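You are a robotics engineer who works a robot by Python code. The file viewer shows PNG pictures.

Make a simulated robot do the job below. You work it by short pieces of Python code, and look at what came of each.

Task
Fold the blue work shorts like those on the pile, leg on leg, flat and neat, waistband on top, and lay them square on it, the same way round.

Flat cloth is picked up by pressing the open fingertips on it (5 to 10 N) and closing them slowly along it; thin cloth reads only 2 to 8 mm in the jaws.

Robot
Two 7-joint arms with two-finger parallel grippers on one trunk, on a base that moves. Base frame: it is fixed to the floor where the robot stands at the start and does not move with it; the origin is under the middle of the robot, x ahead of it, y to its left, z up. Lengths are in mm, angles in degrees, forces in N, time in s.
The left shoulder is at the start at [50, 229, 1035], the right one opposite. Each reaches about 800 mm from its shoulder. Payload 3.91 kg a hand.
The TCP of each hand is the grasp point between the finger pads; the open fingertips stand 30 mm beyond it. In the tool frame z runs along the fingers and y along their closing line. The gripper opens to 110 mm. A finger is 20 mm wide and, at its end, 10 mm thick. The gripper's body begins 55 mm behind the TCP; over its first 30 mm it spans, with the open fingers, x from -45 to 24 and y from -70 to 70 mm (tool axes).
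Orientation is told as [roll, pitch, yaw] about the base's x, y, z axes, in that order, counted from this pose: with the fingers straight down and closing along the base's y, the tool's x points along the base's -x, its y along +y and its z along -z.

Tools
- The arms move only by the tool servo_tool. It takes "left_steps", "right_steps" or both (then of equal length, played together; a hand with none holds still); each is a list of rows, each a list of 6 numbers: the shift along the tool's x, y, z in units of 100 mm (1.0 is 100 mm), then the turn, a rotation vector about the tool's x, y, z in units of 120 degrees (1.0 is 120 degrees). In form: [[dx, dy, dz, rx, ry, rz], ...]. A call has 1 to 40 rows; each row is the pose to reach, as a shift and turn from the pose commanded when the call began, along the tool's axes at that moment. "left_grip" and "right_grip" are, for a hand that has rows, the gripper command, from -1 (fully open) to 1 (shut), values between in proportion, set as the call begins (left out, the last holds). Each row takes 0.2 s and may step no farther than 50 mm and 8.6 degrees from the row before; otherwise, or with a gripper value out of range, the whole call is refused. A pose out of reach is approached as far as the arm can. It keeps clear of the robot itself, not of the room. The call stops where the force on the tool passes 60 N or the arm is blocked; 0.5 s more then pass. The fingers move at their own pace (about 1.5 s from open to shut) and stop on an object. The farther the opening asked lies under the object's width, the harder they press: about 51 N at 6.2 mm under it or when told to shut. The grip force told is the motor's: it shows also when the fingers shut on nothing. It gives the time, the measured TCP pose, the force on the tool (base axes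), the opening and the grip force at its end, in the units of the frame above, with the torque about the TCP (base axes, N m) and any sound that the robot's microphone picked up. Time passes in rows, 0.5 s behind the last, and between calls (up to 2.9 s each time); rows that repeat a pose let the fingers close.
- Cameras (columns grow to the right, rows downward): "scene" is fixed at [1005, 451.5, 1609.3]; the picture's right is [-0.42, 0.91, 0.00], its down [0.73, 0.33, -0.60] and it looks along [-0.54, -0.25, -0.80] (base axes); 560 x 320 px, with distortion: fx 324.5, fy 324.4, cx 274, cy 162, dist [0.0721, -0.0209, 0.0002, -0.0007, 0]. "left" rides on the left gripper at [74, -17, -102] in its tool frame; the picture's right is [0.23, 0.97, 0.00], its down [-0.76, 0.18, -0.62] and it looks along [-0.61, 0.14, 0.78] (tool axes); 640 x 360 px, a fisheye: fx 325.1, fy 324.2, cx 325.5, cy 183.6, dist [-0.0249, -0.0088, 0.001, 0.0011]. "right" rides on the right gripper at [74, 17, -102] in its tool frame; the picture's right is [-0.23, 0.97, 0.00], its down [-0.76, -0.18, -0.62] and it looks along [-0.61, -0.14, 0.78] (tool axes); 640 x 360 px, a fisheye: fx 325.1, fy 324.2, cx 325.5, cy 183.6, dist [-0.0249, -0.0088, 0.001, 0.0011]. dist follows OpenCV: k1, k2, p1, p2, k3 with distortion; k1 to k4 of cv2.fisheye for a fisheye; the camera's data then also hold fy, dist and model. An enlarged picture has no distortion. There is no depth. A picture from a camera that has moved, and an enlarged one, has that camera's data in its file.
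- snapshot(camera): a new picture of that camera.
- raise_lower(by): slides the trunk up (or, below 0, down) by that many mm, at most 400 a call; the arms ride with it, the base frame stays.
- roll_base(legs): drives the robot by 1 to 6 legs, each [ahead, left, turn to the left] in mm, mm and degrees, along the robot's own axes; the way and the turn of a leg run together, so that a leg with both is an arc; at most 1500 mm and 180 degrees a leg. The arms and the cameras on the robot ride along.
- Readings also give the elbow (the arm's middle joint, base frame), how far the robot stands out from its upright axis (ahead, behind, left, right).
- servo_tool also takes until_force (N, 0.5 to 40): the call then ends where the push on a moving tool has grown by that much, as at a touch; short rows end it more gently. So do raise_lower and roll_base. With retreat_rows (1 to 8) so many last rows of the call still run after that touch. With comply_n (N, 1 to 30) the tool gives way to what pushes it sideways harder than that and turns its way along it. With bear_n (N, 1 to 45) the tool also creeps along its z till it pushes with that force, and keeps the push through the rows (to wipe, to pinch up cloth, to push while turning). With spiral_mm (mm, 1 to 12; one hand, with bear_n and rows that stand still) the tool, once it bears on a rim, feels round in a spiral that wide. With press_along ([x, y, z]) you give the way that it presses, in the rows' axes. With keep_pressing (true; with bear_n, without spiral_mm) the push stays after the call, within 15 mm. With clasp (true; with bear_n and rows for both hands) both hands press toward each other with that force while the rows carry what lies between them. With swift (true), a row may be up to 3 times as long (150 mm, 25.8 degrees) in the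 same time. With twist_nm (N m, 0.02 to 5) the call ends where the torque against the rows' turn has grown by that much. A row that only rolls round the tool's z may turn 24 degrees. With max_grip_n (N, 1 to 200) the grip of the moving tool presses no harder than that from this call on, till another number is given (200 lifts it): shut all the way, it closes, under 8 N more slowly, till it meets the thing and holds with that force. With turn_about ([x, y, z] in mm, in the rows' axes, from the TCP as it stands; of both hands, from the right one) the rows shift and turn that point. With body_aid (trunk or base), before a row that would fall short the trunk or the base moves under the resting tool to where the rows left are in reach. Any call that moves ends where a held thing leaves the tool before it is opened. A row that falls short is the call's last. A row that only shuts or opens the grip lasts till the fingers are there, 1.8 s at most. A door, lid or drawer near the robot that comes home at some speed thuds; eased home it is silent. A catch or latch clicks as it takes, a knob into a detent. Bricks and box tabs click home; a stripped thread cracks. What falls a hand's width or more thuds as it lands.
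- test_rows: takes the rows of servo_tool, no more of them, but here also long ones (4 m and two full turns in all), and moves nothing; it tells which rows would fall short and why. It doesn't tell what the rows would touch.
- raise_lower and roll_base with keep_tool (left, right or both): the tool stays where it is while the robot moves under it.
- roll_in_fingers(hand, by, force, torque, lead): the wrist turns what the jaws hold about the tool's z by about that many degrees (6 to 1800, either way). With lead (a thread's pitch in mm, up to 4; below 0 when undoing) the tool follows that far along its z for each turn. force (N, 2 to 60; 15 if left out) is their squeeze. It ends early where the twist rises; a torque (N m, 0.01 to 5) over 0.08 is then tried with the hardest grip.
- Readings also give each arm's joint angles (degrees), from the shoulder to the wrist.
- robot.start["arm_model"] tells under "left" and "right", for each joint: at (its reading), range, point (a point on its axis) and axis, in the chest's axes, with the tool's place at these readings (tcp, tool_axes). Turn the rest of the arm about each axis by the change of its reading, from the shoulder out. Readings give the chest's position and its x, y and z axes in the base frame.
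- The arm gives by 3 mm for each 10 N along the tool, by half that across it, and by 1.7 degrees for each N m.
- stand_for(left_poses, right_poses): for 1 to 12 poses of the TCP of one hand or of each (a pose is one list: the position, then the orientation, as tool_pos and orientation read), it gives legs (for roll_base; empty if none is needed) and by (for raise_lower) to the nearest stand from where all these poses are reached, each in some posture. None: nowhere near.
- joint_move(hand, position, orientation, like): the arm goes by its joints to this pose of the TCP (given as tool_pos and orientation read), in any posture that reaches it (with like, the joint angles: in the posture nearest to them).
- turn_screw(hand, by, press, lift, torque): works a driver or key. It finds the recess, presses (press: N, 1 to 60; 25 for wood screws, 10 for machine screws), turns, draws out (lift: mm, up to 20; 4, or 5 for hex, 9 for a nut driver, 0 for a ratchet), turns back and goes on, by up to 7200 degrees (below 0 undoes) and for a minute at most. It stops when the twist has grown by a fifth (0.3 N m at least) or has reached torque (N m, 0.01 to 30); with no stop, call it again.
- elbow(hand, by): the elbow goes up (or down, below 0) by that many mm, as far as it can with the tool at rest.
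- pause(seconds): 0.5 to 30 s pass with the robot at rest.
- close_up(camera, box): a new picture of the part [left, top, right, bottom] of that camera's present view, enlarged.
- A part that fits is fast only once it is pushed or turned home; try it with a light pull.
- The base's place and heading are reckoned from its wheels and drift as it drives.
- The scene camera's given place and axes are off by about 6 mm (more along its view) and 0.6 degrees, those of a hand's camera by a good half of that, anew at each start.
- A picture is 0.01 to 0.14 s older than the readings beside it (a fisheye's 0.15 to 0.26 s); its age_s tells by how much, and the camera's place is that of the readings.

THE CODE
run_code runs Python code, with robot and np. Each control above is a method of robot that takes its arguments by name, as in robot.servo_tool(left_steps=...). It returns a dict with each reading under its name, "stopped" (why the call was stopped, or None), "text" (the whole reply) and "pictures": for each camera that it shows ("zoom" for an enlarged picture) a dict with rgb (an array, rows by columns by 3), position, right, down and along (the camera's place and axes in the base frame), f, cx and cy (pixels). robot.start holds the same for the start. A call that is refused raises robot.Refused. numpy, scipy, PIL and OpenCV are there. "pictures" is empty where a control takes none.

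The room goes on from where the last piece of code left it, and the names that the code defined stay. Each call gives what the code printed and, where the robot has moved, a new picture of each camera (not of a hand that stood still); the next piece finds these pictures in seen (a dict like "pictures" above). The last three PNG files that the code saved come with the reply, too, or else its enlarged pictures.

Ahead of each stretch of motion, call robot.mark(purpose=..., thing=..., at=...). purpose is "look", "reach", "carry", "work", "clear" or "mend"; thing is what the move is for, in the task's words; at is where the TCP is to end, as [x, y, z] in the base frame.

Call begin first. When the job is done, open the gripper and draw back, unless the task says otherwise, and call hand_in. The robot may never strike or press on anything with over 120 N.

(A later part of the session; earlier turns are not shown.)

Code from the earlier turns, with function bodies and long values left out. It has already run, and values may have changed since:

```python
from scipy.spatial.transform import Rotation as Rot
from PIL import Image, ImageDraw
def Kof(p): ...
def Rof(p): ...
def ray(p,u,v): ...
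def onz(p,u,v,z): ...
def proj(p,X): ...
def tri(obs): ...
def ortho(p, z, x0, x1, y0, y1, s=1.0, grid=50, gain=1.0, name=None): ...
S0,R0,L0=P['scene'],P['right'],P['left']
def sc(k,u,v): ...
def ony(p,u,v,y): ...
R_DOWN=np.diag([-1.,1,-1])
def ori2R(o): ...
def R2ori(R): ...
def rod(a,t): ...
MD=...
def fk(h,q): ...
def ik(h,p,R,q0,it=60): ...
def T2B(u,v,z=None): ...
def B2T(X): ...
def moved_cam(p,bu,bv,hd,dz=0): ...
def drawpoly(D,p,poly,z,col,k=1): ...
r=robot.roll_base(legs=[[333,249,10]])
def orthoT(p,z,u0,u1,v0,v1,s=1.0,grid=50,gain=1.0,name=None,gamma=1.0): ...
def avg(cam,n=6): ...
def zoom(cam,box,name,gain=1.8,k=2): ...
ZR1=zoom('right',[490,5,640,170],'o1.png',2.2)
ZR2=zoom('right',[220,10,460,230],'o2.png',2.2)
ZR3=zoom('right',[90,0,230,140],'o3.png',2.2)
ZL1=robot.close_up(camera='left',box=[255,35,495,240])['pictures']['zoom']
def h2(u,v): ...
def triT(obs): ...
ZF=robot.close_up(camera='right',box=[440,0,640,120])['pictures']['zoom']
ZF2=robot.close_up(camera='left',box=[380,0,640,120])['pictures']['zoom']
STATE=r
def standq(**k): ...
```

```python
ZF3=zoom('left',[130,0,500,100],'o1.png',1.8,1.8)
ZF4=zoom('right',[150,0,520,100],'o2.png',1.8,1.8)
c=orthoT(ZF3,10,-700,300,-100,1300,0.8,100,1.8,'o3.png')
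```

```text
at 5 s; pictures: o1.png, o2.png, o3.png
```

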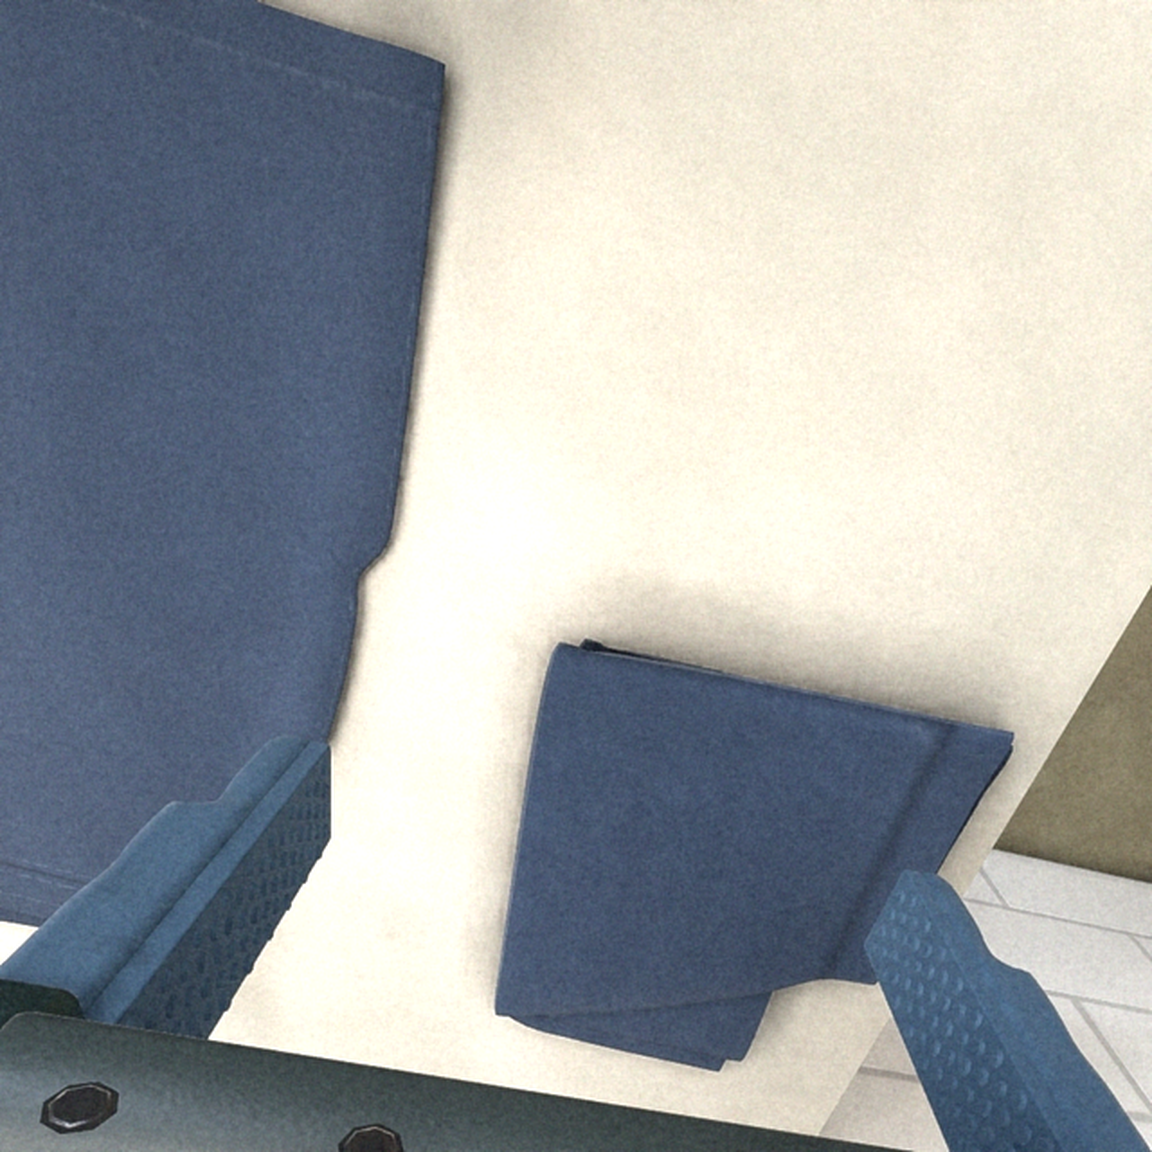

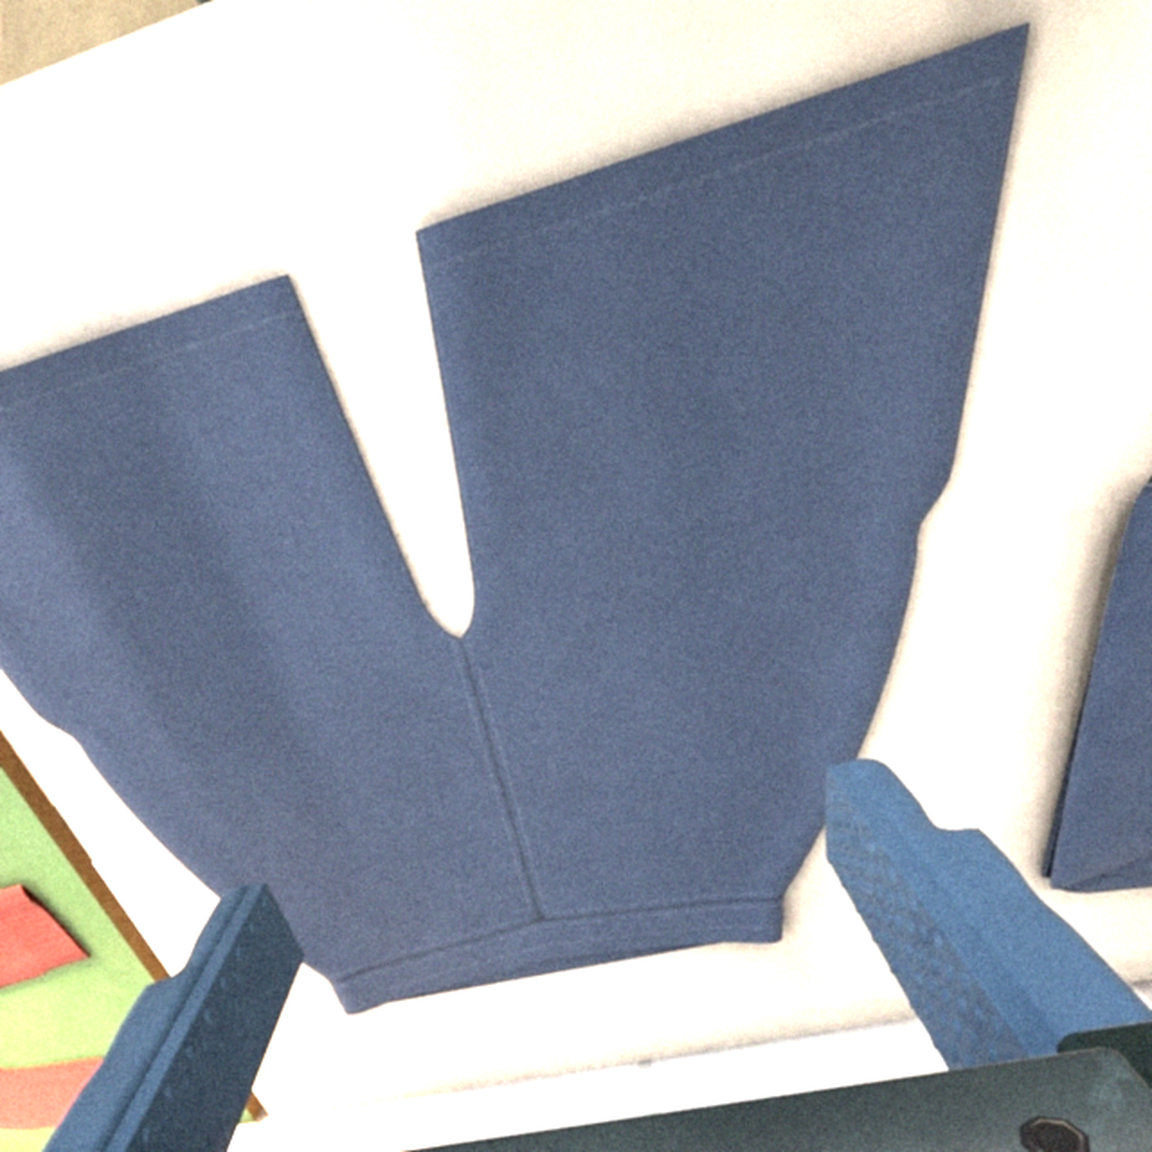

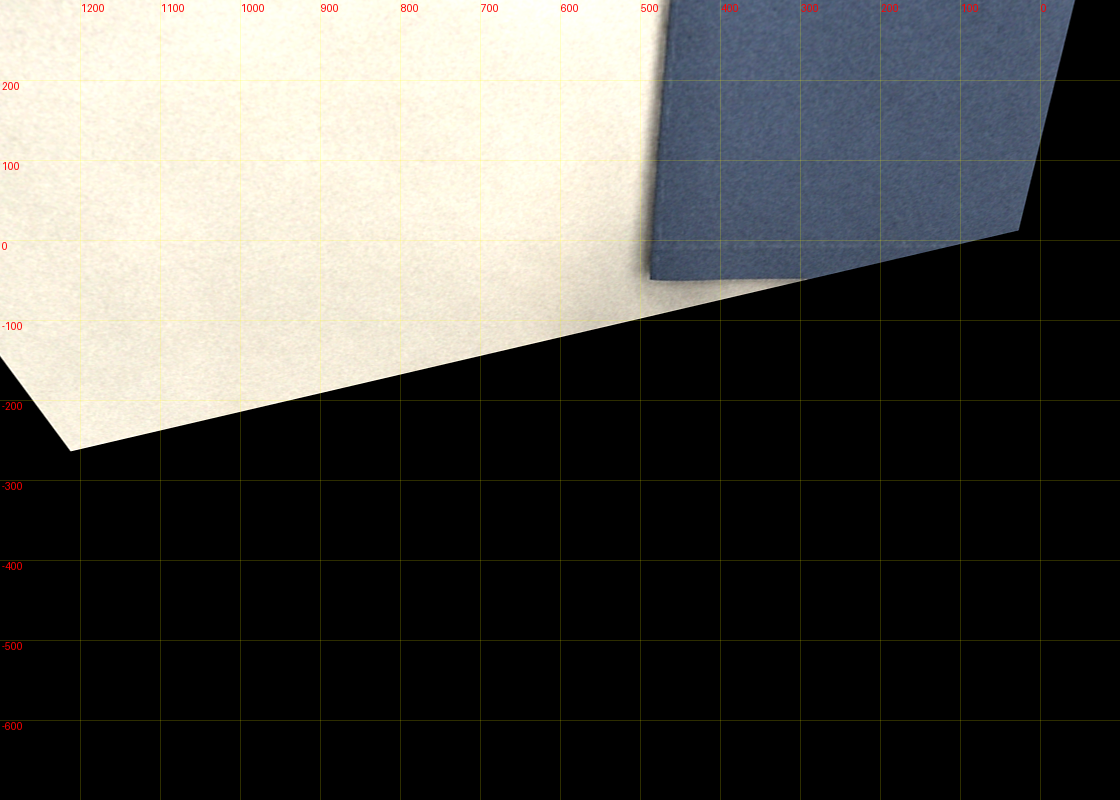

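```python
ZB=zoom('scene',[190,0,470,200],'o1.png',1.7,2.5)
I=Image.open('o1.png');D=ImageDraw.Draw(I)
cp=np.array(STATE['chest position']);ca=np.array(STATE['chest axes'])
for dz,rr,col in ((0,150,'red'),(-150,130,'yellow'),(-250,130,'cyan')):
    pts=[cp+ca.T@np.array([rr*np.cos(a),rr*np.sin(a),dz]) for a in np.linspace(0,2*np.pi,40)]
    D.line([tuple(x) for x in proj(ZB,np.array(pts))*2.5],fill=col,width=1)
for h in('left','right'):
    _,_,pts,_=fk(h,STATE[h+'_joint angles']);D.line([tuple(x) for x in proj(ZB,cp+pts@ca)*2.5],fill='lime',width=1)
I.save('o1.png')
```

```text
at 5 s; pictures: o1.png
```

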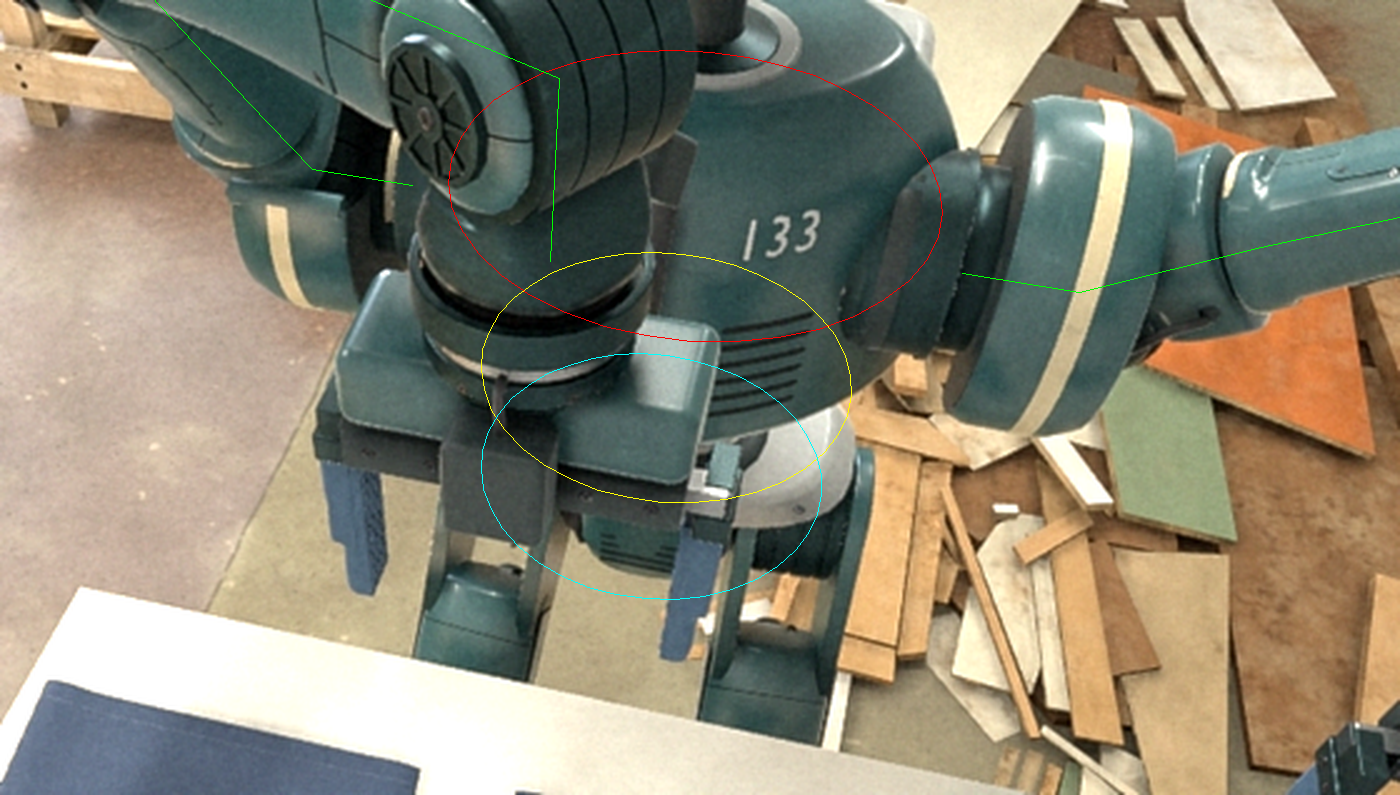

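```python
def Rz(a): return Rot.from_euler('z',a,degrees=True).as_matrix()
def Rx(a): return Rot.from_euler('x',a,degrees=True).as_matrix()
def Ry(a): return Rot.from_euler('y',a,degrees=True).as_matrix()
def toolR(yaw=0,pitch=0,roll=0):
    # table frame; pitch>0: fingers point toward +x of the yawed frame; roll>0: fingers point toward +y of it
    return Rz(yaw)@Rx(roll)@Ry(-pitch)@R_DOWN
def segd(a,b,c,d):
    u=b-a;v=d-c;w=a-c;A=u@u+1e-9;B=u@v;C=v@v+1e-9;Dd=u@w;E=v@w;den=A*C-B*B
    s=np.clip((B*E-C*Dd)/den,0,1) if den>1e-6 else 0.
    t=np.clip((B*s+E)/C,0,1);s=np.clip((B*t-Dd)/A,0,1)
    return np.linalg.norm(w+s*u-t*v)
def caps(h,q):
    P_,R_,pts,_=fk(h,q);sy=-17 if h=='left' else 17
    cam=P_+R_@[74,sy,-102]
    return [(pts[1],pts[1],80),(pts[1],pts[3],48),(pts[3],pts[5],45),(pts[5],P_+R_@[0,0,-90],54),(P_+R_@[-8,-48,-85],P_+R_@[-8,48,-85],38),(cam,cam,25),(P_+R_@[0,0,-50],P_+R_@[0,0,20],25)]
CH=[(np.array([0,-35,-120.]),np.array([0,-35,70.]),112),(np.array([0,35,-120.]),np.array([0,35,70.]),112)]
def clr(A,B): return min(segd(a,b,c,d)-r1-r2 for a,b,r1 in A for c,d,r2 in B)
def sols(h,p,R,n=24):
    # analytic arm-plane sampling + numeric polish
    sy=1 if h=='left' else -1;S=np.array([50,229.*sy,0]);W=p-190*R[:,2];d=np.linalg.norm(W-S)
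    if d>606:return []
    a=(310.7**2-300.7**2+d*d)/(2*d);rr=np.sqrt(310.7**2-a*a);e=(W-S)/d
    up=np.array([0,0,1.])-e*e[2];up/=np.linalg.norm(up);out=np.cross(up,e)*sy
    res=[];m=MD[h]
    for sw in np.linspace(-30,180,n):
        E=S+a*e+rr*(np.cos(np.radians(sw))*up+np.sin(np.radians(sw))*out)
        dd=(E-S)/310.7;j2=np.degrees(np.arcsin(dd[1]*sy));j1=np.degrees(np.arctan2(dd[0],-dd[2]))
        if j1<-90:j1+=360
        q=np.array([j1,j2,0,180-np.degrees(np.arccos((310.7**2+300.7**2-d*d)/(2*310.7*300.7))),0,0,0.])
        def fit(q,i,vec,target):
            P_,R_,pts,axs=fk(h,q);v=vec(P_,R_,pts,axs);ax=axs[i]
            v=v-ax*(v@ax);t=target-ax*(target@ax)
            q[i]=(q[i]+np.degrees(np.arctan2(np.cross(v,t)@ax,v@t))+180)%360-180
        fit(q,2,lambda P_,R_,pts,axs:pts[5]-pts[3],W-E)
        f=(W-E)/np.linalg.norm(W-E);b=np.degrees(np.arccos(np.clip(f@R[:,2],-1,1)))
        for sg in(1,-1):
            qq=q.copy();qq[5]=sg*b
            fit(qq,4,lambda P_,R_,pts,axs:R_[:,2],R[:,2]);fit(qq,6,lambda P_,R_,pts,axs:R_[:,0],R[:,0])
            mg=min((qq-m['rng'][:,0]).min(),(m['rng'][:,1]-qq).min())
            if mg>2:res.append((sw,qq,mg))
    return res
def inchest(st,p,R):
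    bu,bv,hd,cz=st;M=Rz(-hd);return M@(np.array(p,float)-[bu,bv,cz]),M@R
def tcp_of(tip,R): return np.array(tip,float)-30*R[:,2]
def evalpair(st,tl,Rl,tr,Rr,verbose=False):
    out={}
    for h,t,R in(('left',tl,Rl),('right',tr,Rr)):
        p,Rc=inchest(st,tcp_of(t,R),R);s=sols(h,p,Rc,12)
        d=np.linalg.norm(p-190*Rc[:,2]-[50,229*(1 if h=='left' else -1),0])
        L=[];last=None
        for sw,q,mg in s:
            if sw==last:continue
            last=sw;c=caps(h,q);cc=min(clr(c[2:],CH),c[2][0][2]+st[3]-828-50)
            if cc>0:L.append((sw,q,c,cc))
        out[h]=(L,d)
    best=None
    for a in out['left'][0]:
        for b in out['right'][0]:
            s=min(clr(a[2],b[2]),a[3],b[3])
            if best is None or s>best[0]:best=(s,a[0],b[0],a[1],b[1])
    return (None if best is None else (round(best[0]),round(best[1]),round(best[2]))+((best[3].round(),best[4].round()) if verbose else ())),round(out['left'][1]),round(out['right'][1])
p,R=np.array([500,200,-100.]),toolR(0,20,0);s=sols('left',p,R);print(len(s),np.abs(fk('left',s[0][1])[0]-p).max())
for cz in(1135,1200,1260):
  for hd in(-10,-25,-40):
    for pt in(15,30):
        st=(-160,620,hd,cz)
        print(st,pt,evalpair(st,(545,492,828),toolR(0,pt,0),(112,608,828),toolR(0,0,0)))
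```

```text
20 29.087137059214
(-160, 620, -10, 1135) 15 (None, 664, 355)
(-160, 620, -10, 1135) 30 (None, 623, 355)
(-160, 620, -25, 1135) 15 ((14, 46, 65), 603, 399)
(-160, 620, -25, 1135) 30 ((48, 46, 65), 564, 399)
(-160, 620, -40, 1135) 15 (None, 545, 437)
(-160, 620, -40, 1135) 30 (None, 505, 437)
(-160, 620, -10, 1200) 15 (None, 676, 376)
(-160, 620, -10, 1200) 30 (None, 639, 376)
(-160, 620, -25, 1200) 15 (None, 617, 418)
(-160, 620, -25, 1200) 30 ((66, 46, 65), 580, 418)
(-160, 620, -40, 1200) 15 ((86, 46, 104), 559, 454)
(-160, 620, -40, 1200) 30 ((92, 46, 104), 524, 454)
(-160, 620, -10, 1260) 15 (None, 693, 404)
(-160, 620, -10, 1260) 30 (None, 658, 404)
(-160, 620, -25, 1260) 15 (None, 635, 443)
(-160, 620, -25, 1260) 30 ((62, 46, 65), 602, 443)
(-160, 620, -40, 1260) 15 ((100, 46, 123), 579, 478)
(-160, 620, -40, 1260) 30 ((100, 46, 123), 547, 478)
at 5 s; pictures: none, as the robot has not moved
```

```python
for cz in(1170,1210):
  for hd in(-30,-38,-45):
    A=(-160,620,hd,cz)
    print(A,'start',evalpair(A,(548,490,828),toolR(0,20,0),(112,608,828),toolR(0,0,0)),'switch',evalpair(A,(548,330,950),toolR(0,35,0),(112,330,1065),toolR(0,0,15)))
    for vb in (400,340):
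        B=(-160,vb,hd,cz)
        print('   ',B,'switch',evalpair(B,(548,330,950),toolR(0,35,0),(112,330,1065),toolR(0,0,15)),'end',evalpair(B,(548,190,838),toolR(0,35,28),(112,72,838),toolR(0,0,35)),'clear',evalpair(B,(548,120,850),toolR(0,35,20),(112,10,850),toolR(0,0,35)))
```

```text
(-160, 620, -30, 1170) start ((58, 46, 65), 580, 421) switch (None, 629, 380)
    (-160, 400, -30, 1170) switch ((99, 46, 8), 490, 372) end (None, 655, 441) clear (None, 684, 472)
    (-160, 340, -30, 1170) switch ((75, 46, 8), 464, 392) end (None, 613, 412) clear (None, 640, 438)
(-160, 620, -38, 1170) start ((72, 46, 104), 549, 441) switch ((151, 104, 46), 597, 412)
    (-160, 400, -38, 1170) switch ((94, 65, 27), 459, 398) end (None, 623, 471) clear (None, 652, 502)
    (-160, 340, -38, 1170) switch ((66, 65, 27), 434, 415) end ((204, 65, 46), 582, 443) clear (None, 608, 468)
(-160, 620, -45, 1170) start (None, 523, 456) switch ((178, 104, 46), 568, 439)
    (-160, 400, -45, 1170) switch ((90, 65, 27), 434, 419) end ((205, 65, 46), 596, 498) clear (None, 624, 529)
    (-160, 340, -45, 1170) switch ((39, 65, 27), 410, 433) end ((208, 85, 46), 555, 470) clear ((214, 85, 46), 581, 495)
(-160, 620, -30, 1210) start ((69, 46, 85), 590, 434) switch (None, 633, 371)
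    (-160, 400, -30, 1210) switch ((100, 46, 8), 495, 363) end (None, 666, 456) clear (None, 694, 486)
    (-160, 340, -30, 1210) switch ((76, 46, 8), 469, 383) end (None, 626, 429) clear (None, 650, 452)
(-160, 620, -38, 1210) start ((91, 46, 104), 560, 453) switch ((142, 104, 46), 601, 403)
    (-160, 400, -38, 1210) switch ((95, 65, 27), 465, 389) end (None, 635, 485) clear (None, 662, 515)
    (-160, 340, -38, 1210) switch ((66, 65, 27), 439, 406) end ((200, 65, 46), 595, 458) clear (None, 619, 482)
(-160, 620, -45, 1210) start (None, 535, 468) switch ((171, 104, 46), 573, 431)
    (-160, 400, -45, 1210) switch ((90, 65, 27), 439, 410) end (None, 609, 512) clear (None, 635, 541)
    (-160, 340, -45, 1210) switch ((38, 65, 46), 416, 425) end ((209, 85, 46), 569, 484) clear ((214, 104, 46), 592, 508)
at 5 s; pictures: none, as the robot has not moved
```

```python
def leg_to(st,bu,bv,hd):
    x,y,h=st['robot x, y, heading'];t=hd+10-h;d=T2B(bu,bv)-[x,y]
    a=np.radians(h+t/2);k=np.sinc(np.radians(t/2)/np.pi)
    return [float((d[0]*np.cos(a)+d[1]*np.sin(a))/k),float((-d[0]*np.sin(a)+d[1]*np.cos(a))/k),float(t)]
def show(r):
    global STATE
    if 'left_tool_pos' in r: STATE=r
    print('t',r.get('time'),'stopped',r.get('stopped'))
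    for h in('left','right'):
        R=Rz(-10)@ori2R(r[h+'_orientation']);p=B2T(r[h+'_tool_pos'])
        print(h,'tip',(p+30*R[:,2]).round(1),'z',R[:,2].round(2),'y',R[:,1].round(2),'F',(Rz(-10)@r[h+'_force']).round(1),'gap',r[h+'_finger_gap'],'gf',r[h+'_grip_force'],'q',np.round(r[h+'_joint angles']).astype(int).tolist())
    x,y,hh=r['robot x, y, heading'];print('base',B2T([x,y]).round(),round(hh-10,1),'chest z',r['chest position'][2])
    known=('time','left_','right_','trunk','robot x','stands','chest')
    for l in r['text'].split('\n'):
        if not l.startswith(known):print('  >',l)
def tipB(t,R): 
    p=tcp_of(t,R);return T2B(p[0],p[1],p[2])
robot.mark(purpose='reach',thing='blue work shorts',at=tipB((548,490,828),toolR(0,20,0)).tolist())
r=robot.raise_lower(by=50)
lg=leg_to(r,-163,618,-39);print(lg)
r=robot.roll_base(legs=[lg]);show(r)
```

```text
[-58.779554520877404, 219.78648396635487, -38.3]
t 12.2 stopped stopped in leg 1: the robot was blocked (the scanner: something stands in the base's way); the commanded pose is now the measured one
left tip [ 370.6  640.9 1188.9] z [-0.    0.01 -1.  ] y [0.56 0.83 0.  ] F [-0.   0.4 -0.4] gap 110.0 gf 0.2 q [-20, 132, 31, 92, 129, -93, 22]
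right tip [ 163.   351.  1261.6] z [-0.  0. -1.] y [0.56 0.83 0.  ] F [ 0.1 -0.1  0. ] gap 110.0 gf 0.0 q [143, 6, -113, 70, -36, 97, -124]
base [-177.  586.] -34.7 chest z 1185.4
  > stops so far: 1
  > stopped in leg 1: the robot was blocked (the scanner: something stands in the base's way); the commanded pose is now the measured one
at 12 s; pictures: scene, right, left
```

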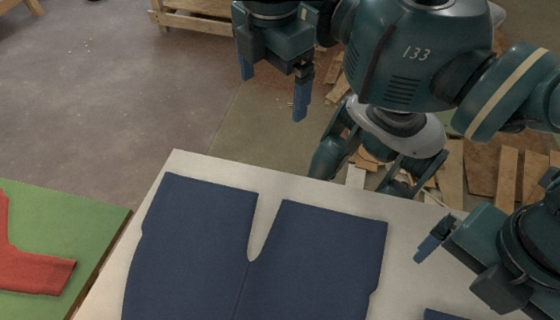

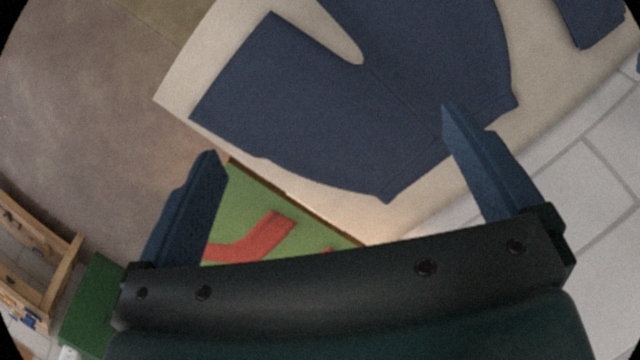

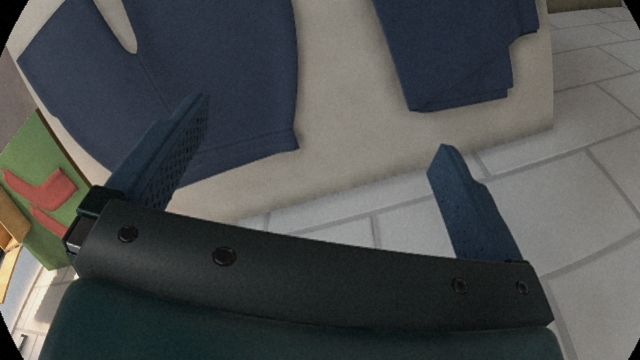

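```python
A=(-177,586,-34.7,1185)
for pt in (20,25,30):
    print(pt,'start',evalpair(A,(548,490,828),toolR(0,pt,0),(114,608,828),toolR(0,0,0),True))
print('start lean',evalpair(A,(548,490,828),toolR(0,25,0),(114,608,828),toolR(0,10,0)))
print('switch',evalpair(A,(548,330,950),toolR(0,35,0),(112,330,1065),toolR(0,0,15)))
print('switch',evalpair(A,(548,360,940),toolR(0,35,0),(112,380,1035),toolR(0,0,15)))
ZL=robot.close_up(camera='left',box=[10,0,330,200])['pictures']['zoom']
ZR=robot.close_up(camera='right',box=[170,0,540,220])['pictures']['zoom']
orthoT(ZL,832,0,720,-50,800,1.4,50,1.7,'o1.png')
orthoT(ZR,832,0,720,-50,800,1.4,50,1.7,'o2.png')
zoom('scene',[280,100,480,220],'o3.png',1.6,2.4)
print(robot.stand_for(right_poses=[[*T2B(480,860),900,0,0,10]])['text'])
```

```text
20 start (None, 563, 469)
25 start (None, 550, 469)
30 start (None, 538, 469)
start lean ((73, 46, 123), 550, 440)
switch ((135, 104, 46), 599, 401)
switch ((132, 104, 46), 579, 386)
legs: None
by: None
at 12 s; pictures: scene, o1.png, o2.png, o3.png
```

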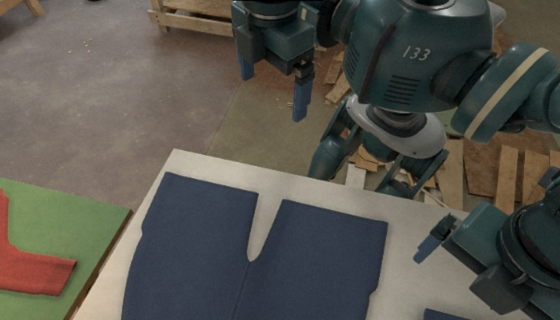

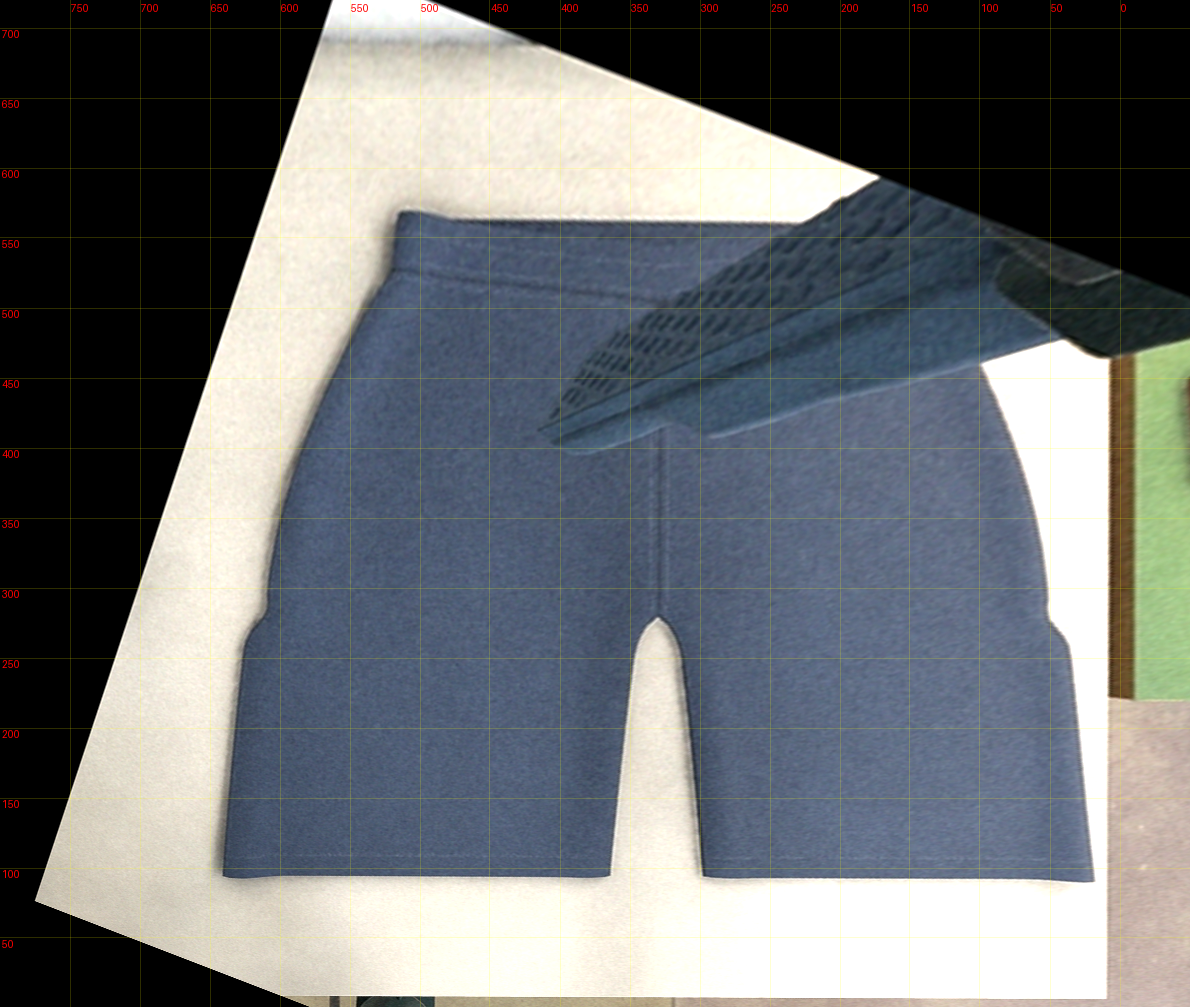

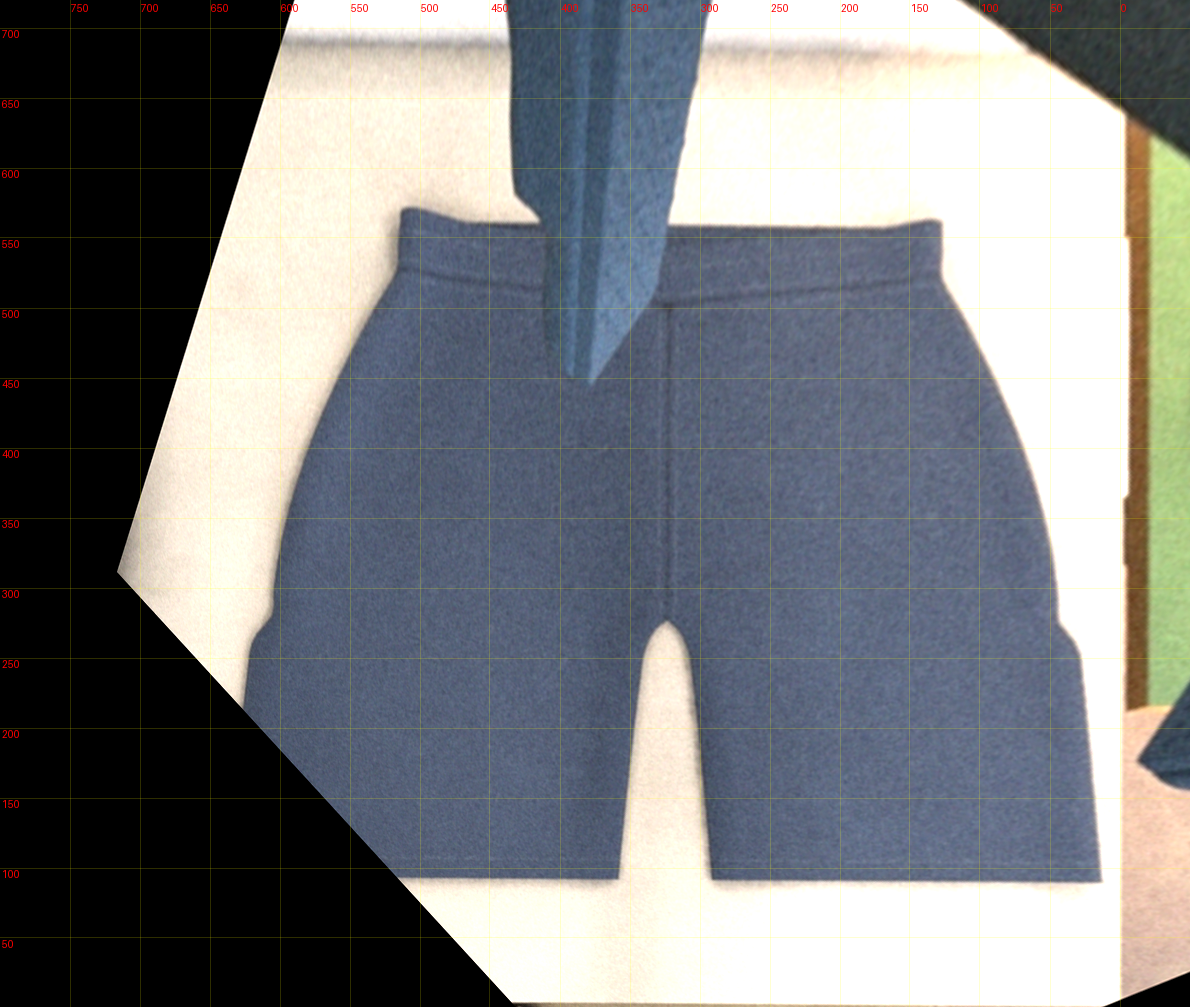

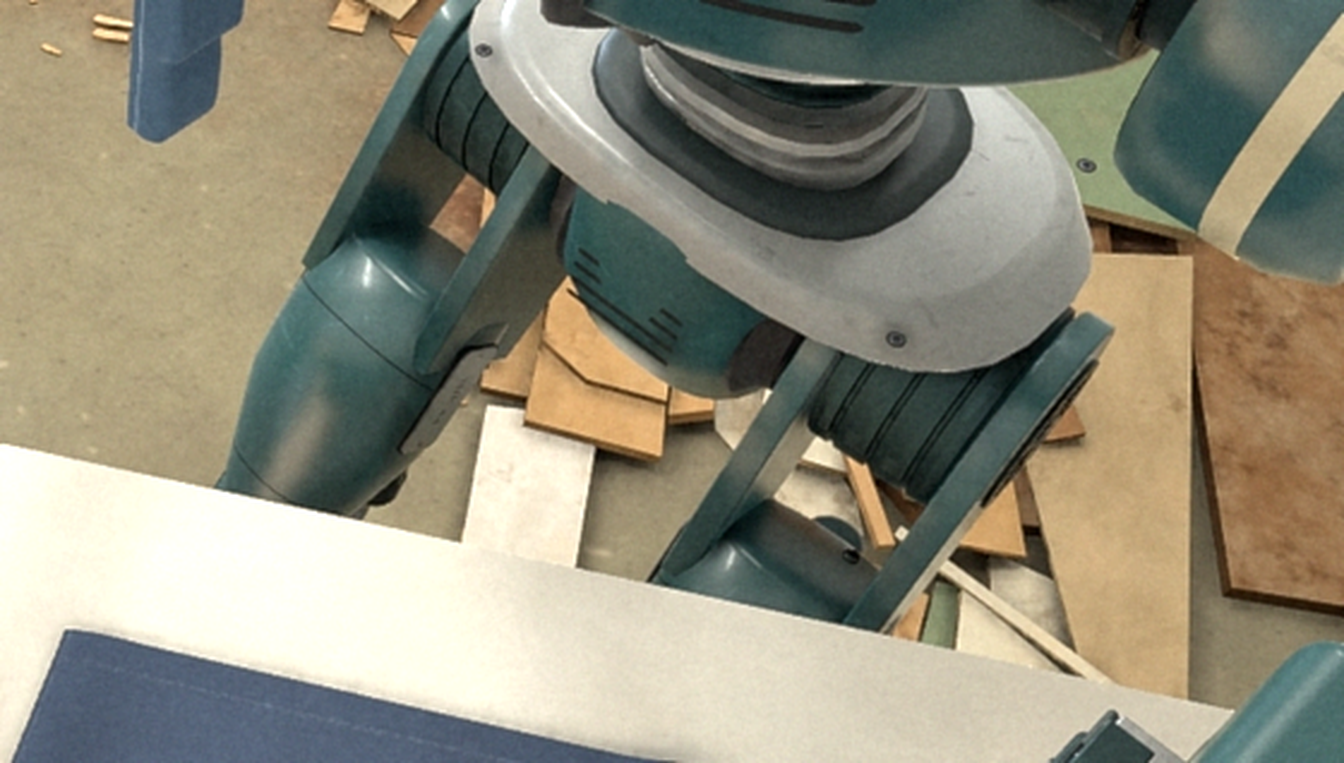

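```python
from scipy.spatial.transform import Slerp
def curpose(h,st=None):
    st=st or STATE
    R=Rz(-10)@ori2R(st[h+'_orientation']);return B2T(st[h+'_tool_pos'])+30*R[:,2],R
def rows_of(p0,R0,poses):
    c0=tcp_of(p0,R0);out=[]
    for t,R in poses:
        out.append([float(x) for x in np.r_[R0.T@(tcp_of(t,R)-c0)/100,np.degrees(Rot.from_matrix(R0.T@R).as_rotvec())/120]])
    return out
def path(keys,n,smooth=True):
    # keys: (tip,R) incl. the start; n rows, evenly spread along the way, eased at both ends
    from scipy.interpolate import PchipInterpolator
    P_=np.array([k[0] for k in keys],float);Rs=Rot.from_matrix([k[1] for k in keys])
    d=np.linalg.norm(np.diff(P_,axis=0),axis=1);a=np.degrees((Rs[:-1].inv()*Rs[1:]).magnitude())*50/8.6
    s=np.r_[0,np.cumsum(np.maximum(np.maximum(d,a),1e-3))];s/=s[-1]
    t=np.arange(1,n+1)/n
    if smooth:t=0.5*t+0.5*(3*t**2-2*t**3)
    t=np.clip(t,0,1)
    f=PchipInterpolator(s,P_);sl=Slerp(s,Rs)
    return [(f(x),sl(x).as_matrix()) for x in t]
def maxstep(rows):
    a=np.vstack([np.zeros(6),rows]);r_=Rot.from_rotvec(np.radians(a[:,3:]*120))
    return round(np.linalg.norm(np.diff(a[:,:3],axis=0),axis=1).max()*100,1),round(np.degrees((r_[:-1].inv()*r_[1:]).magnitude()).max(),1)
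def stand(st=None):
    st=st or STATE;c=B2T(st['chest position']);a=np.array(st['chest axes'])[0]
    return (c[0],c[1],np.degrees(np.arctan2(a[1],a[0]))-10,c[2])
print(stand())
pl,Rl=curpose('left');pr,Rr=curpose('right')
for pt in (0,10):
    rr=rows_of(pr,Rr,path([(pr,Rr),((114,608,900),toolR(0,pt,0)),((114,608,828),toolR(0,pt,0))],16));print(maxstep(rr))
    print(robot.test_rows(right_steps=rr)['text'])
rl=rows_of(pl,Rl,path([(pl,Rl),((548,490,828),toolR(0,22,0))],16))
print(robot.test_rows(left_steps=rl)['text'])
RL=toolR(0,22,0);p,Rc=inchest(stand(),tcp_of((530,490,890),RL),RL)
q0=np.array(STATE['left_joint angles'])
for sw,q,mg in sols('left',p,Rc,12):
    q,e=ik('left',p,Rc,q)
    tips=[];
    for t in np.linspace(0,1,21):
        P_,R_,pts,_=fk('left',q0+(q-q0)*t);s_=stand();tips.append(Rz(s_[2])@(P_+30*R_[:,2])+[s_[0],s_[1],s_[3]])
    tips=np.array(tips);print(round(sw),q.round(),round(e,1),'max u',tips[:,0].max().round(),'min z',tips[:,2].min().round(),'len',np.linalg.norm(np.diff(tips,axis=0),axis=1).sum().round())
```

```text
(np.float64(-176.80426225366173), np.float64(588.4414863424726), np.float64(-34.6710938686523), np.float64(1185.4))
(np.float64(41.5), np.float64(3.1))
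every row is in reach
(np.float64(41.6), np.float64(3.2))
right hand would fall short: row 9, 10, 11, 12, 13, 14, 15, 16 (row 9: the arm would meet the robot's body; short by 4.0 mm and 0.0 degrees; another posture of the arm reaches the last pose; with body_aid the robot looks for a place from which the rows are in reach)
left hand would fall short: row 12, 13, 14, 15, 16 (row 12: joint 1, 2 at its end (1 is at the shoulder); short by 12.0 mm and 1.0 degrees; another posture of the arm reaches the last pose; with body_aid the robot looks for a place from which the rows are in reach)
46 [ 105.   28. -141.   68.  -81.   49. -107.] 0.1 max u 668.0 min z 853.0 len 1181.0
46 [ 105.   28. -141.   68.   99.  -49.   73.] 0.1 max u 530.0 min z 804.0 len 797.0
65 [  96.   35. -119.   68.  -98.   60. -107.] 0.0 max u 682.0 min z 866.0 len 1117.0
65 [  96.   35. -119.   68.   82.  -60.   73.] 0.0 max u 530.0 min z 826.0 len 765.0
85 [  83.   38.  -96.   68. -112.   70. -110.] 0.0 max u 684.0 min z 872.0 len 1055.0
85 [ 83.  38. -96.  68.  68. -70.  70.] 0.0 max u 530.0 min z 842.0 len 761.0
104 [  71.   37.  -73.   68. -126.   79. -115.] 0.0 max u 682.0 min z 875.0 len 1010.0
104 [ 71.  37. -73.  68.  54. -79.  65.] 0.0 max u 530.0 min z 852.0 len 769.0
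123 [  60.   32.  -50.   68. -141.   87. -122.] 0.0 max u 677.0 min z 876.0 len 987.0
123 [ 60.  32. -50.  68.  39. -87.  58.] 0.0 max u 530.0 min z 856.0 len 783.0
142 [  52.   24.  -31.   68. -157.   93. -132.] 0.0 max u 671.0 min z 877.0 len 991.0
142 [ 52.  24. -31.  68.  23. -93.  48.] 0.0 max u 535.0 min z 855.0 len 803.0
161 [ 48.  14. -13.  68.   6. -95.  38.] 0.0 max u 544.0 min z 852.0 len 830.0
180 [ 47.   4.   3.  68. -11. -95.  27.] 0.0 max u 557.0 min z 850.0 len 865.0
at 12 s; pictures: scene
```

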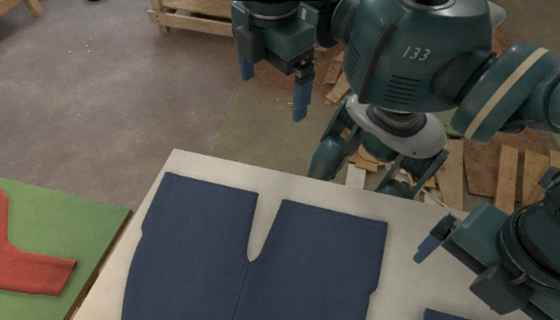

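```python
RL=toolR(0,22,0);TL=(520,495,960);p,Rc=inchest(stand(),tcp_of(TL,RL),RL)
cr=caps('right',STATE['right_joint angles'])
for like in ([96,35,-119,68,82,-60,73],[83,38,-96,68,68,-70,70]):
    q,e=ik('left',p,Rc,like);print(q.round(),e)
    for t in np.linspace(0,1,11):
        qq=q0+(q-q0)*t;P_,R_,pts,_=fk('left',qq);s_=stand();f=lambda x:(Rz(s_[2])@x+[s_[0],s_[1],s_[3]]).round()
        print('  ',f(P_+30*R_[:,2]),(Rz(s_[2])@R_[:,2]).round(2),'elbow',f(pts[3]),round(clr(caps('left',qq),cr)))
```

```text
[ 104.   38. -118.   74.   84.  -67.   73.] 0.1735715275536088
   [ 371.  641. 1189.] [-0.    0.01 -1.  ] elbow [ 195.  881. 1383.] 194
   [ 411.  723. 1177.] [ 0.04 -0.09 -0.99] elbow [ 175.  937. 1354.] 294
   [ 433.  785. 1137.] [ 0.06 -0.19 -0.98] elbow [ 164.  977. 1310.] 298
   [ 445.  814. 1076.] [ 0.04 -0.27 -0.96] elbow [ 164.  998. 1258.] 298
   [ 452.  804. 1009.] [-0.   -0.33 -0.94] elbow [ 177.  999. 1207.] 298
   [456. 761. 951.] [-0.05 -0.37 -0.93] elbow [ 200.  980. 1166.] 298
   [457. 698. 910.] [-0.09 -0.35 -0.93] elbow [ 230.  946. 1140.] 298
   [460. 630. 890.] [-0.08 -0.3  -0.95] elbow [ 261.  900. 1135.] 298
   [467. 570. 891.] [-0.01 -0.21 -0.98] elbow [ 286.  850. 1151.] 298
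   [486. 524. 912.] [ 0.15 -0.1  -0.98] elbow [ 301.  799. 1186.] 298
   [520. 495. 960.] [ 0.38 -0.   -0.93] elbow [ 301.  753. 1237.] 247
[ 90.  41. -94.  74.  70. -78.  71.] 0.19973600685849807
   [ 371.  641. 1189.] [-0.    0.01 -1.  ] elbow [ 195.  881. 1383.] 194
   [ 411.  720. 1181.] [ 0.06 -0.07 -1.  ] elbow [ 178.  934. 1355.] 288
   [ 435.  784. 1147.] [ 0.08 -0.13 -0.99] elbow [ 168.  972. 1314.] 298
   [ 449.  821. 1095.] [ 0.07 -0.19 -0.98] elbow [ 167.  994. 1265.] 298
   [ 459.  825. 1033.] [ 0.04 -0.24 -0.97] elbow [ 176.  999. 1216.] 298
   [466. 797. 976.] [ 0.01 -0.26 -0.97] elbow [ 195.  985. 1172.] 298
   [474. 745. 932.] [-0.02 -0.25 -0.97] elbow [ 221.  956. 1140.] 298
   [481. 681. 907.] [-0.01 -0.21 -0.98] elbow [ 249.  916. 1125.] 298
   [490. 613. 903.] [ 0.05 -0.15 -0.99] elbow [ 276.  867. 1127.] 298
   [502. 550. 921.] [ 0.18 -0.07 -0.98] elbow [ 296.  815. 1148.] 298
   [520. 495. 960.] [ 0.38 -0.   -0.93] elbow [ 305.  764. 1184.] 247
at 12 s; pictures: none, as the robot has not moved
```

```python
def oriB(R): return R2ori(Rz(10)@R).tolist()
robot.mark(purpose='reach',thing='waistband corner of the blue work shorts',at=tipB((548,490,832),RL).tolist())
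r=robot.joint_move(hand='left',position=tipB(TL,RL).tolist(),orientation=oriB(RL),like=[97,40,-106,74,77,-72,72]);show(r)
pr,Rr=curpose('right')
for keys in ([((125,520,930),toolR(0,0,0)),((114,608,860),toolR()),((114,608,828),toolR())],):
    rr=rows_of(pr,Rr,path([(pr,Rr)]+keys,18));print(maxstep(rr))
    print(robot.test_rows(right_steps=rr)['text'])
```

```text
t 17.0 stopped None
left tip [520.2 494.7 960. ] z [ 0.37  0.   -0.93] y [-0.  1.  0.] F [ 0.2  0.1 -0.4] gap 110.0 gf 0.1 q [99, 40, -109, 74, 79, -72, 72]
right tip [ 163.   351.1 1261.7] z [-0.  0. -1.] y [0.56 0.83 0.  ] F [ 0.2  0.1 -0.3] gap 110.0 gf 0.1 q [143, 6, -113, 70, -36, 97, -124]
base [-177.  586.] -34.7 chest z 1185.0
  > stops so far: 1
(np.float64(36.0), np.float64(3.3))
every row is in reach
at 17 s; pictures: scene, left
```

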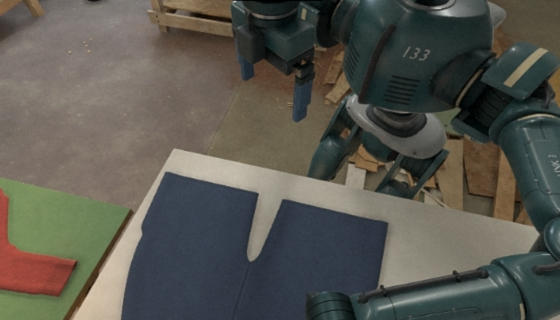

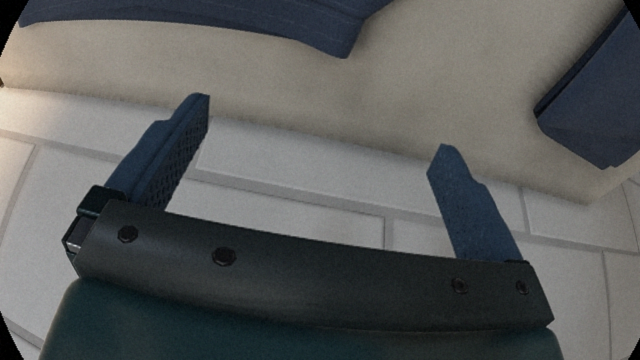

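```python
def G(gap): return float(np.clip(1-gap/55,-1,1))
CMD={}
def go(left=None,right=None,n=10,lg=None,rg=None,test=False,smooth=True,use_cmd=False,raw=False,**kw):
    args={};ends={}
    for h,keys in(('left',left),('right',right)):
        if keys is None:continue
        p0,R0=CMD[h] if (use_cmd and h in CMD) else curpose(h)
        poses=keys if raw else path([(p0,R0)]+list(keys),n,smooth)
        args[h+'_steps']=rows_of(p0,R0,poses);ends[h]=(np.array(poses[-1][0],float),poses[-1][1])
        print(h,'maxstep',maxstep(args[h+'_steps']))
    t=robot.test_rows(**args)['text']
    if test or 'every row is in reach' not in t:
        print('TEST:',t);return None
    if lg is not None:args['left_grip']=G(lg)
    if rg is not None:args['right_grip']=G(rg)
    r=robot.servo_tool(**args,**kw);CMD.update(ends);show(r);return r
robot.mark(purpose='reach',thing='outer corners of the left leg of the shorts',at=tipB((114,608,832),toolR()).tolist())
r=go(left=[((550,486,862),RL)],right=[((122,530,925),toolR()),((114,608,862),toolR())],n=15,lg=50,rg=50)
```

```text
left maxstep (np.float64(8.6), np.float64(0.0))
right maxstep (np.float64(39.9), np.float64(3.6))
t 20.6 stopped None
left tip [551.  485.9 862.2] z [ 0.38 -0.   -0.93] y [ 0.  1. -0.] F [ 0.2 -0.6 -0.4] gap 50.4 gf 0.0 q [87, 33, -109, 58, 78, -61, 68]
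right tip [114.4 608.2 861.8] z [ 0.  0. -1.] y [-0.  1.  0.] F [ 0.3 -0.4  0. ] gap 50.4 gf 0.0 q [89, -24, -108, 90, -91, 73, -101]
base [-177.  586.] -34.7 chest z 1181.6
  > left joints allow a turn about the tool's z of: [240.0, -100.0]
  > right joints allow a turn about the tool's z of: [270.0, -70.0]
  > stops so far: 1
at 21 s; pictures: scene, right, left
```

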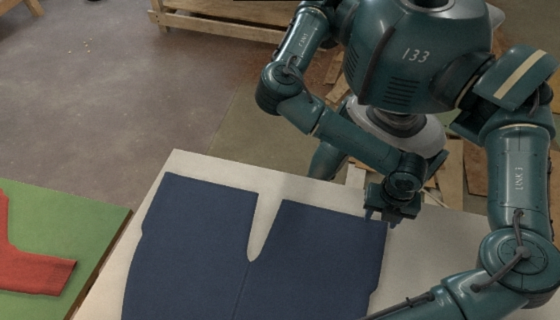

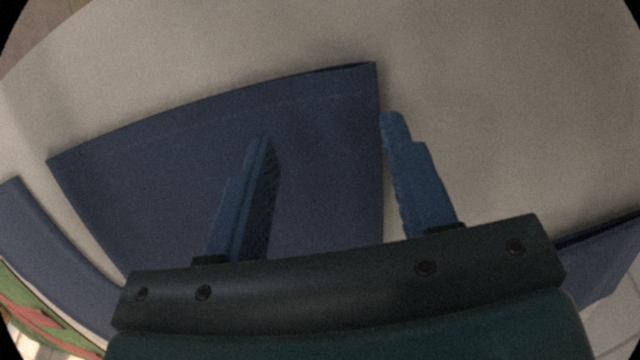

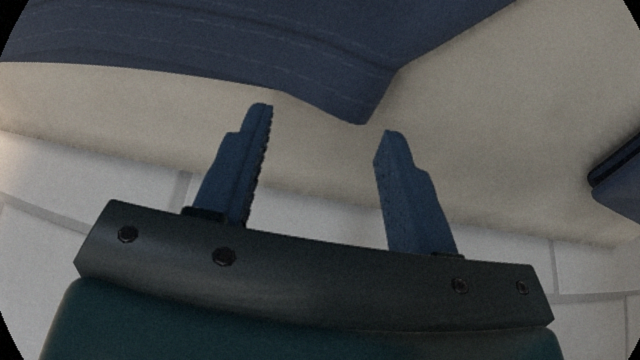

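```python
def tipsdraw(cam,box,name,zs=(832,),gain=2.0,k=1.8):
    z=zoom(cam,box,name,gain,k);I=Image.open(name);D=ImageDraw.Draw(I)
    t,R=curpose(cam);g=STATE[cam+'_finger_gap']/2
    for sg in(1,-1):
        c=[t+R@[x,sg*y,0] for x,y in((-9,g),(9,g),(9,g+9),(-9,g+9),(-9,g))]
        D.line([tuple(x) for x in proj(z,np.array([T2B(*q) for q in c]))*k],fill='yellow')
        for zz in zs:
            D.line([tuple(x) for x in proj(z,np.array([T2B(q[0],q[1],zz) for q in c]))*k],fill='red')
    I.save(name);return z
Za=tipsdraw('right',[220,20,460,220],'o1.png');Zb=tipsdraw('left',[200,0,460,200],'o2.png')
a=orthoT(Za,832,50,200,540,690,4,25,2);b=orthoT(Zb,832,480,630,420,570,4,25,2)
o=Image.new('RGB',(1200,600));o.paste(a,(0,0));o.paste(b,(600,0));o.save('o3.png')
```

```text
at 21 s; pictures: o1.png, o2.png, o3.png
```

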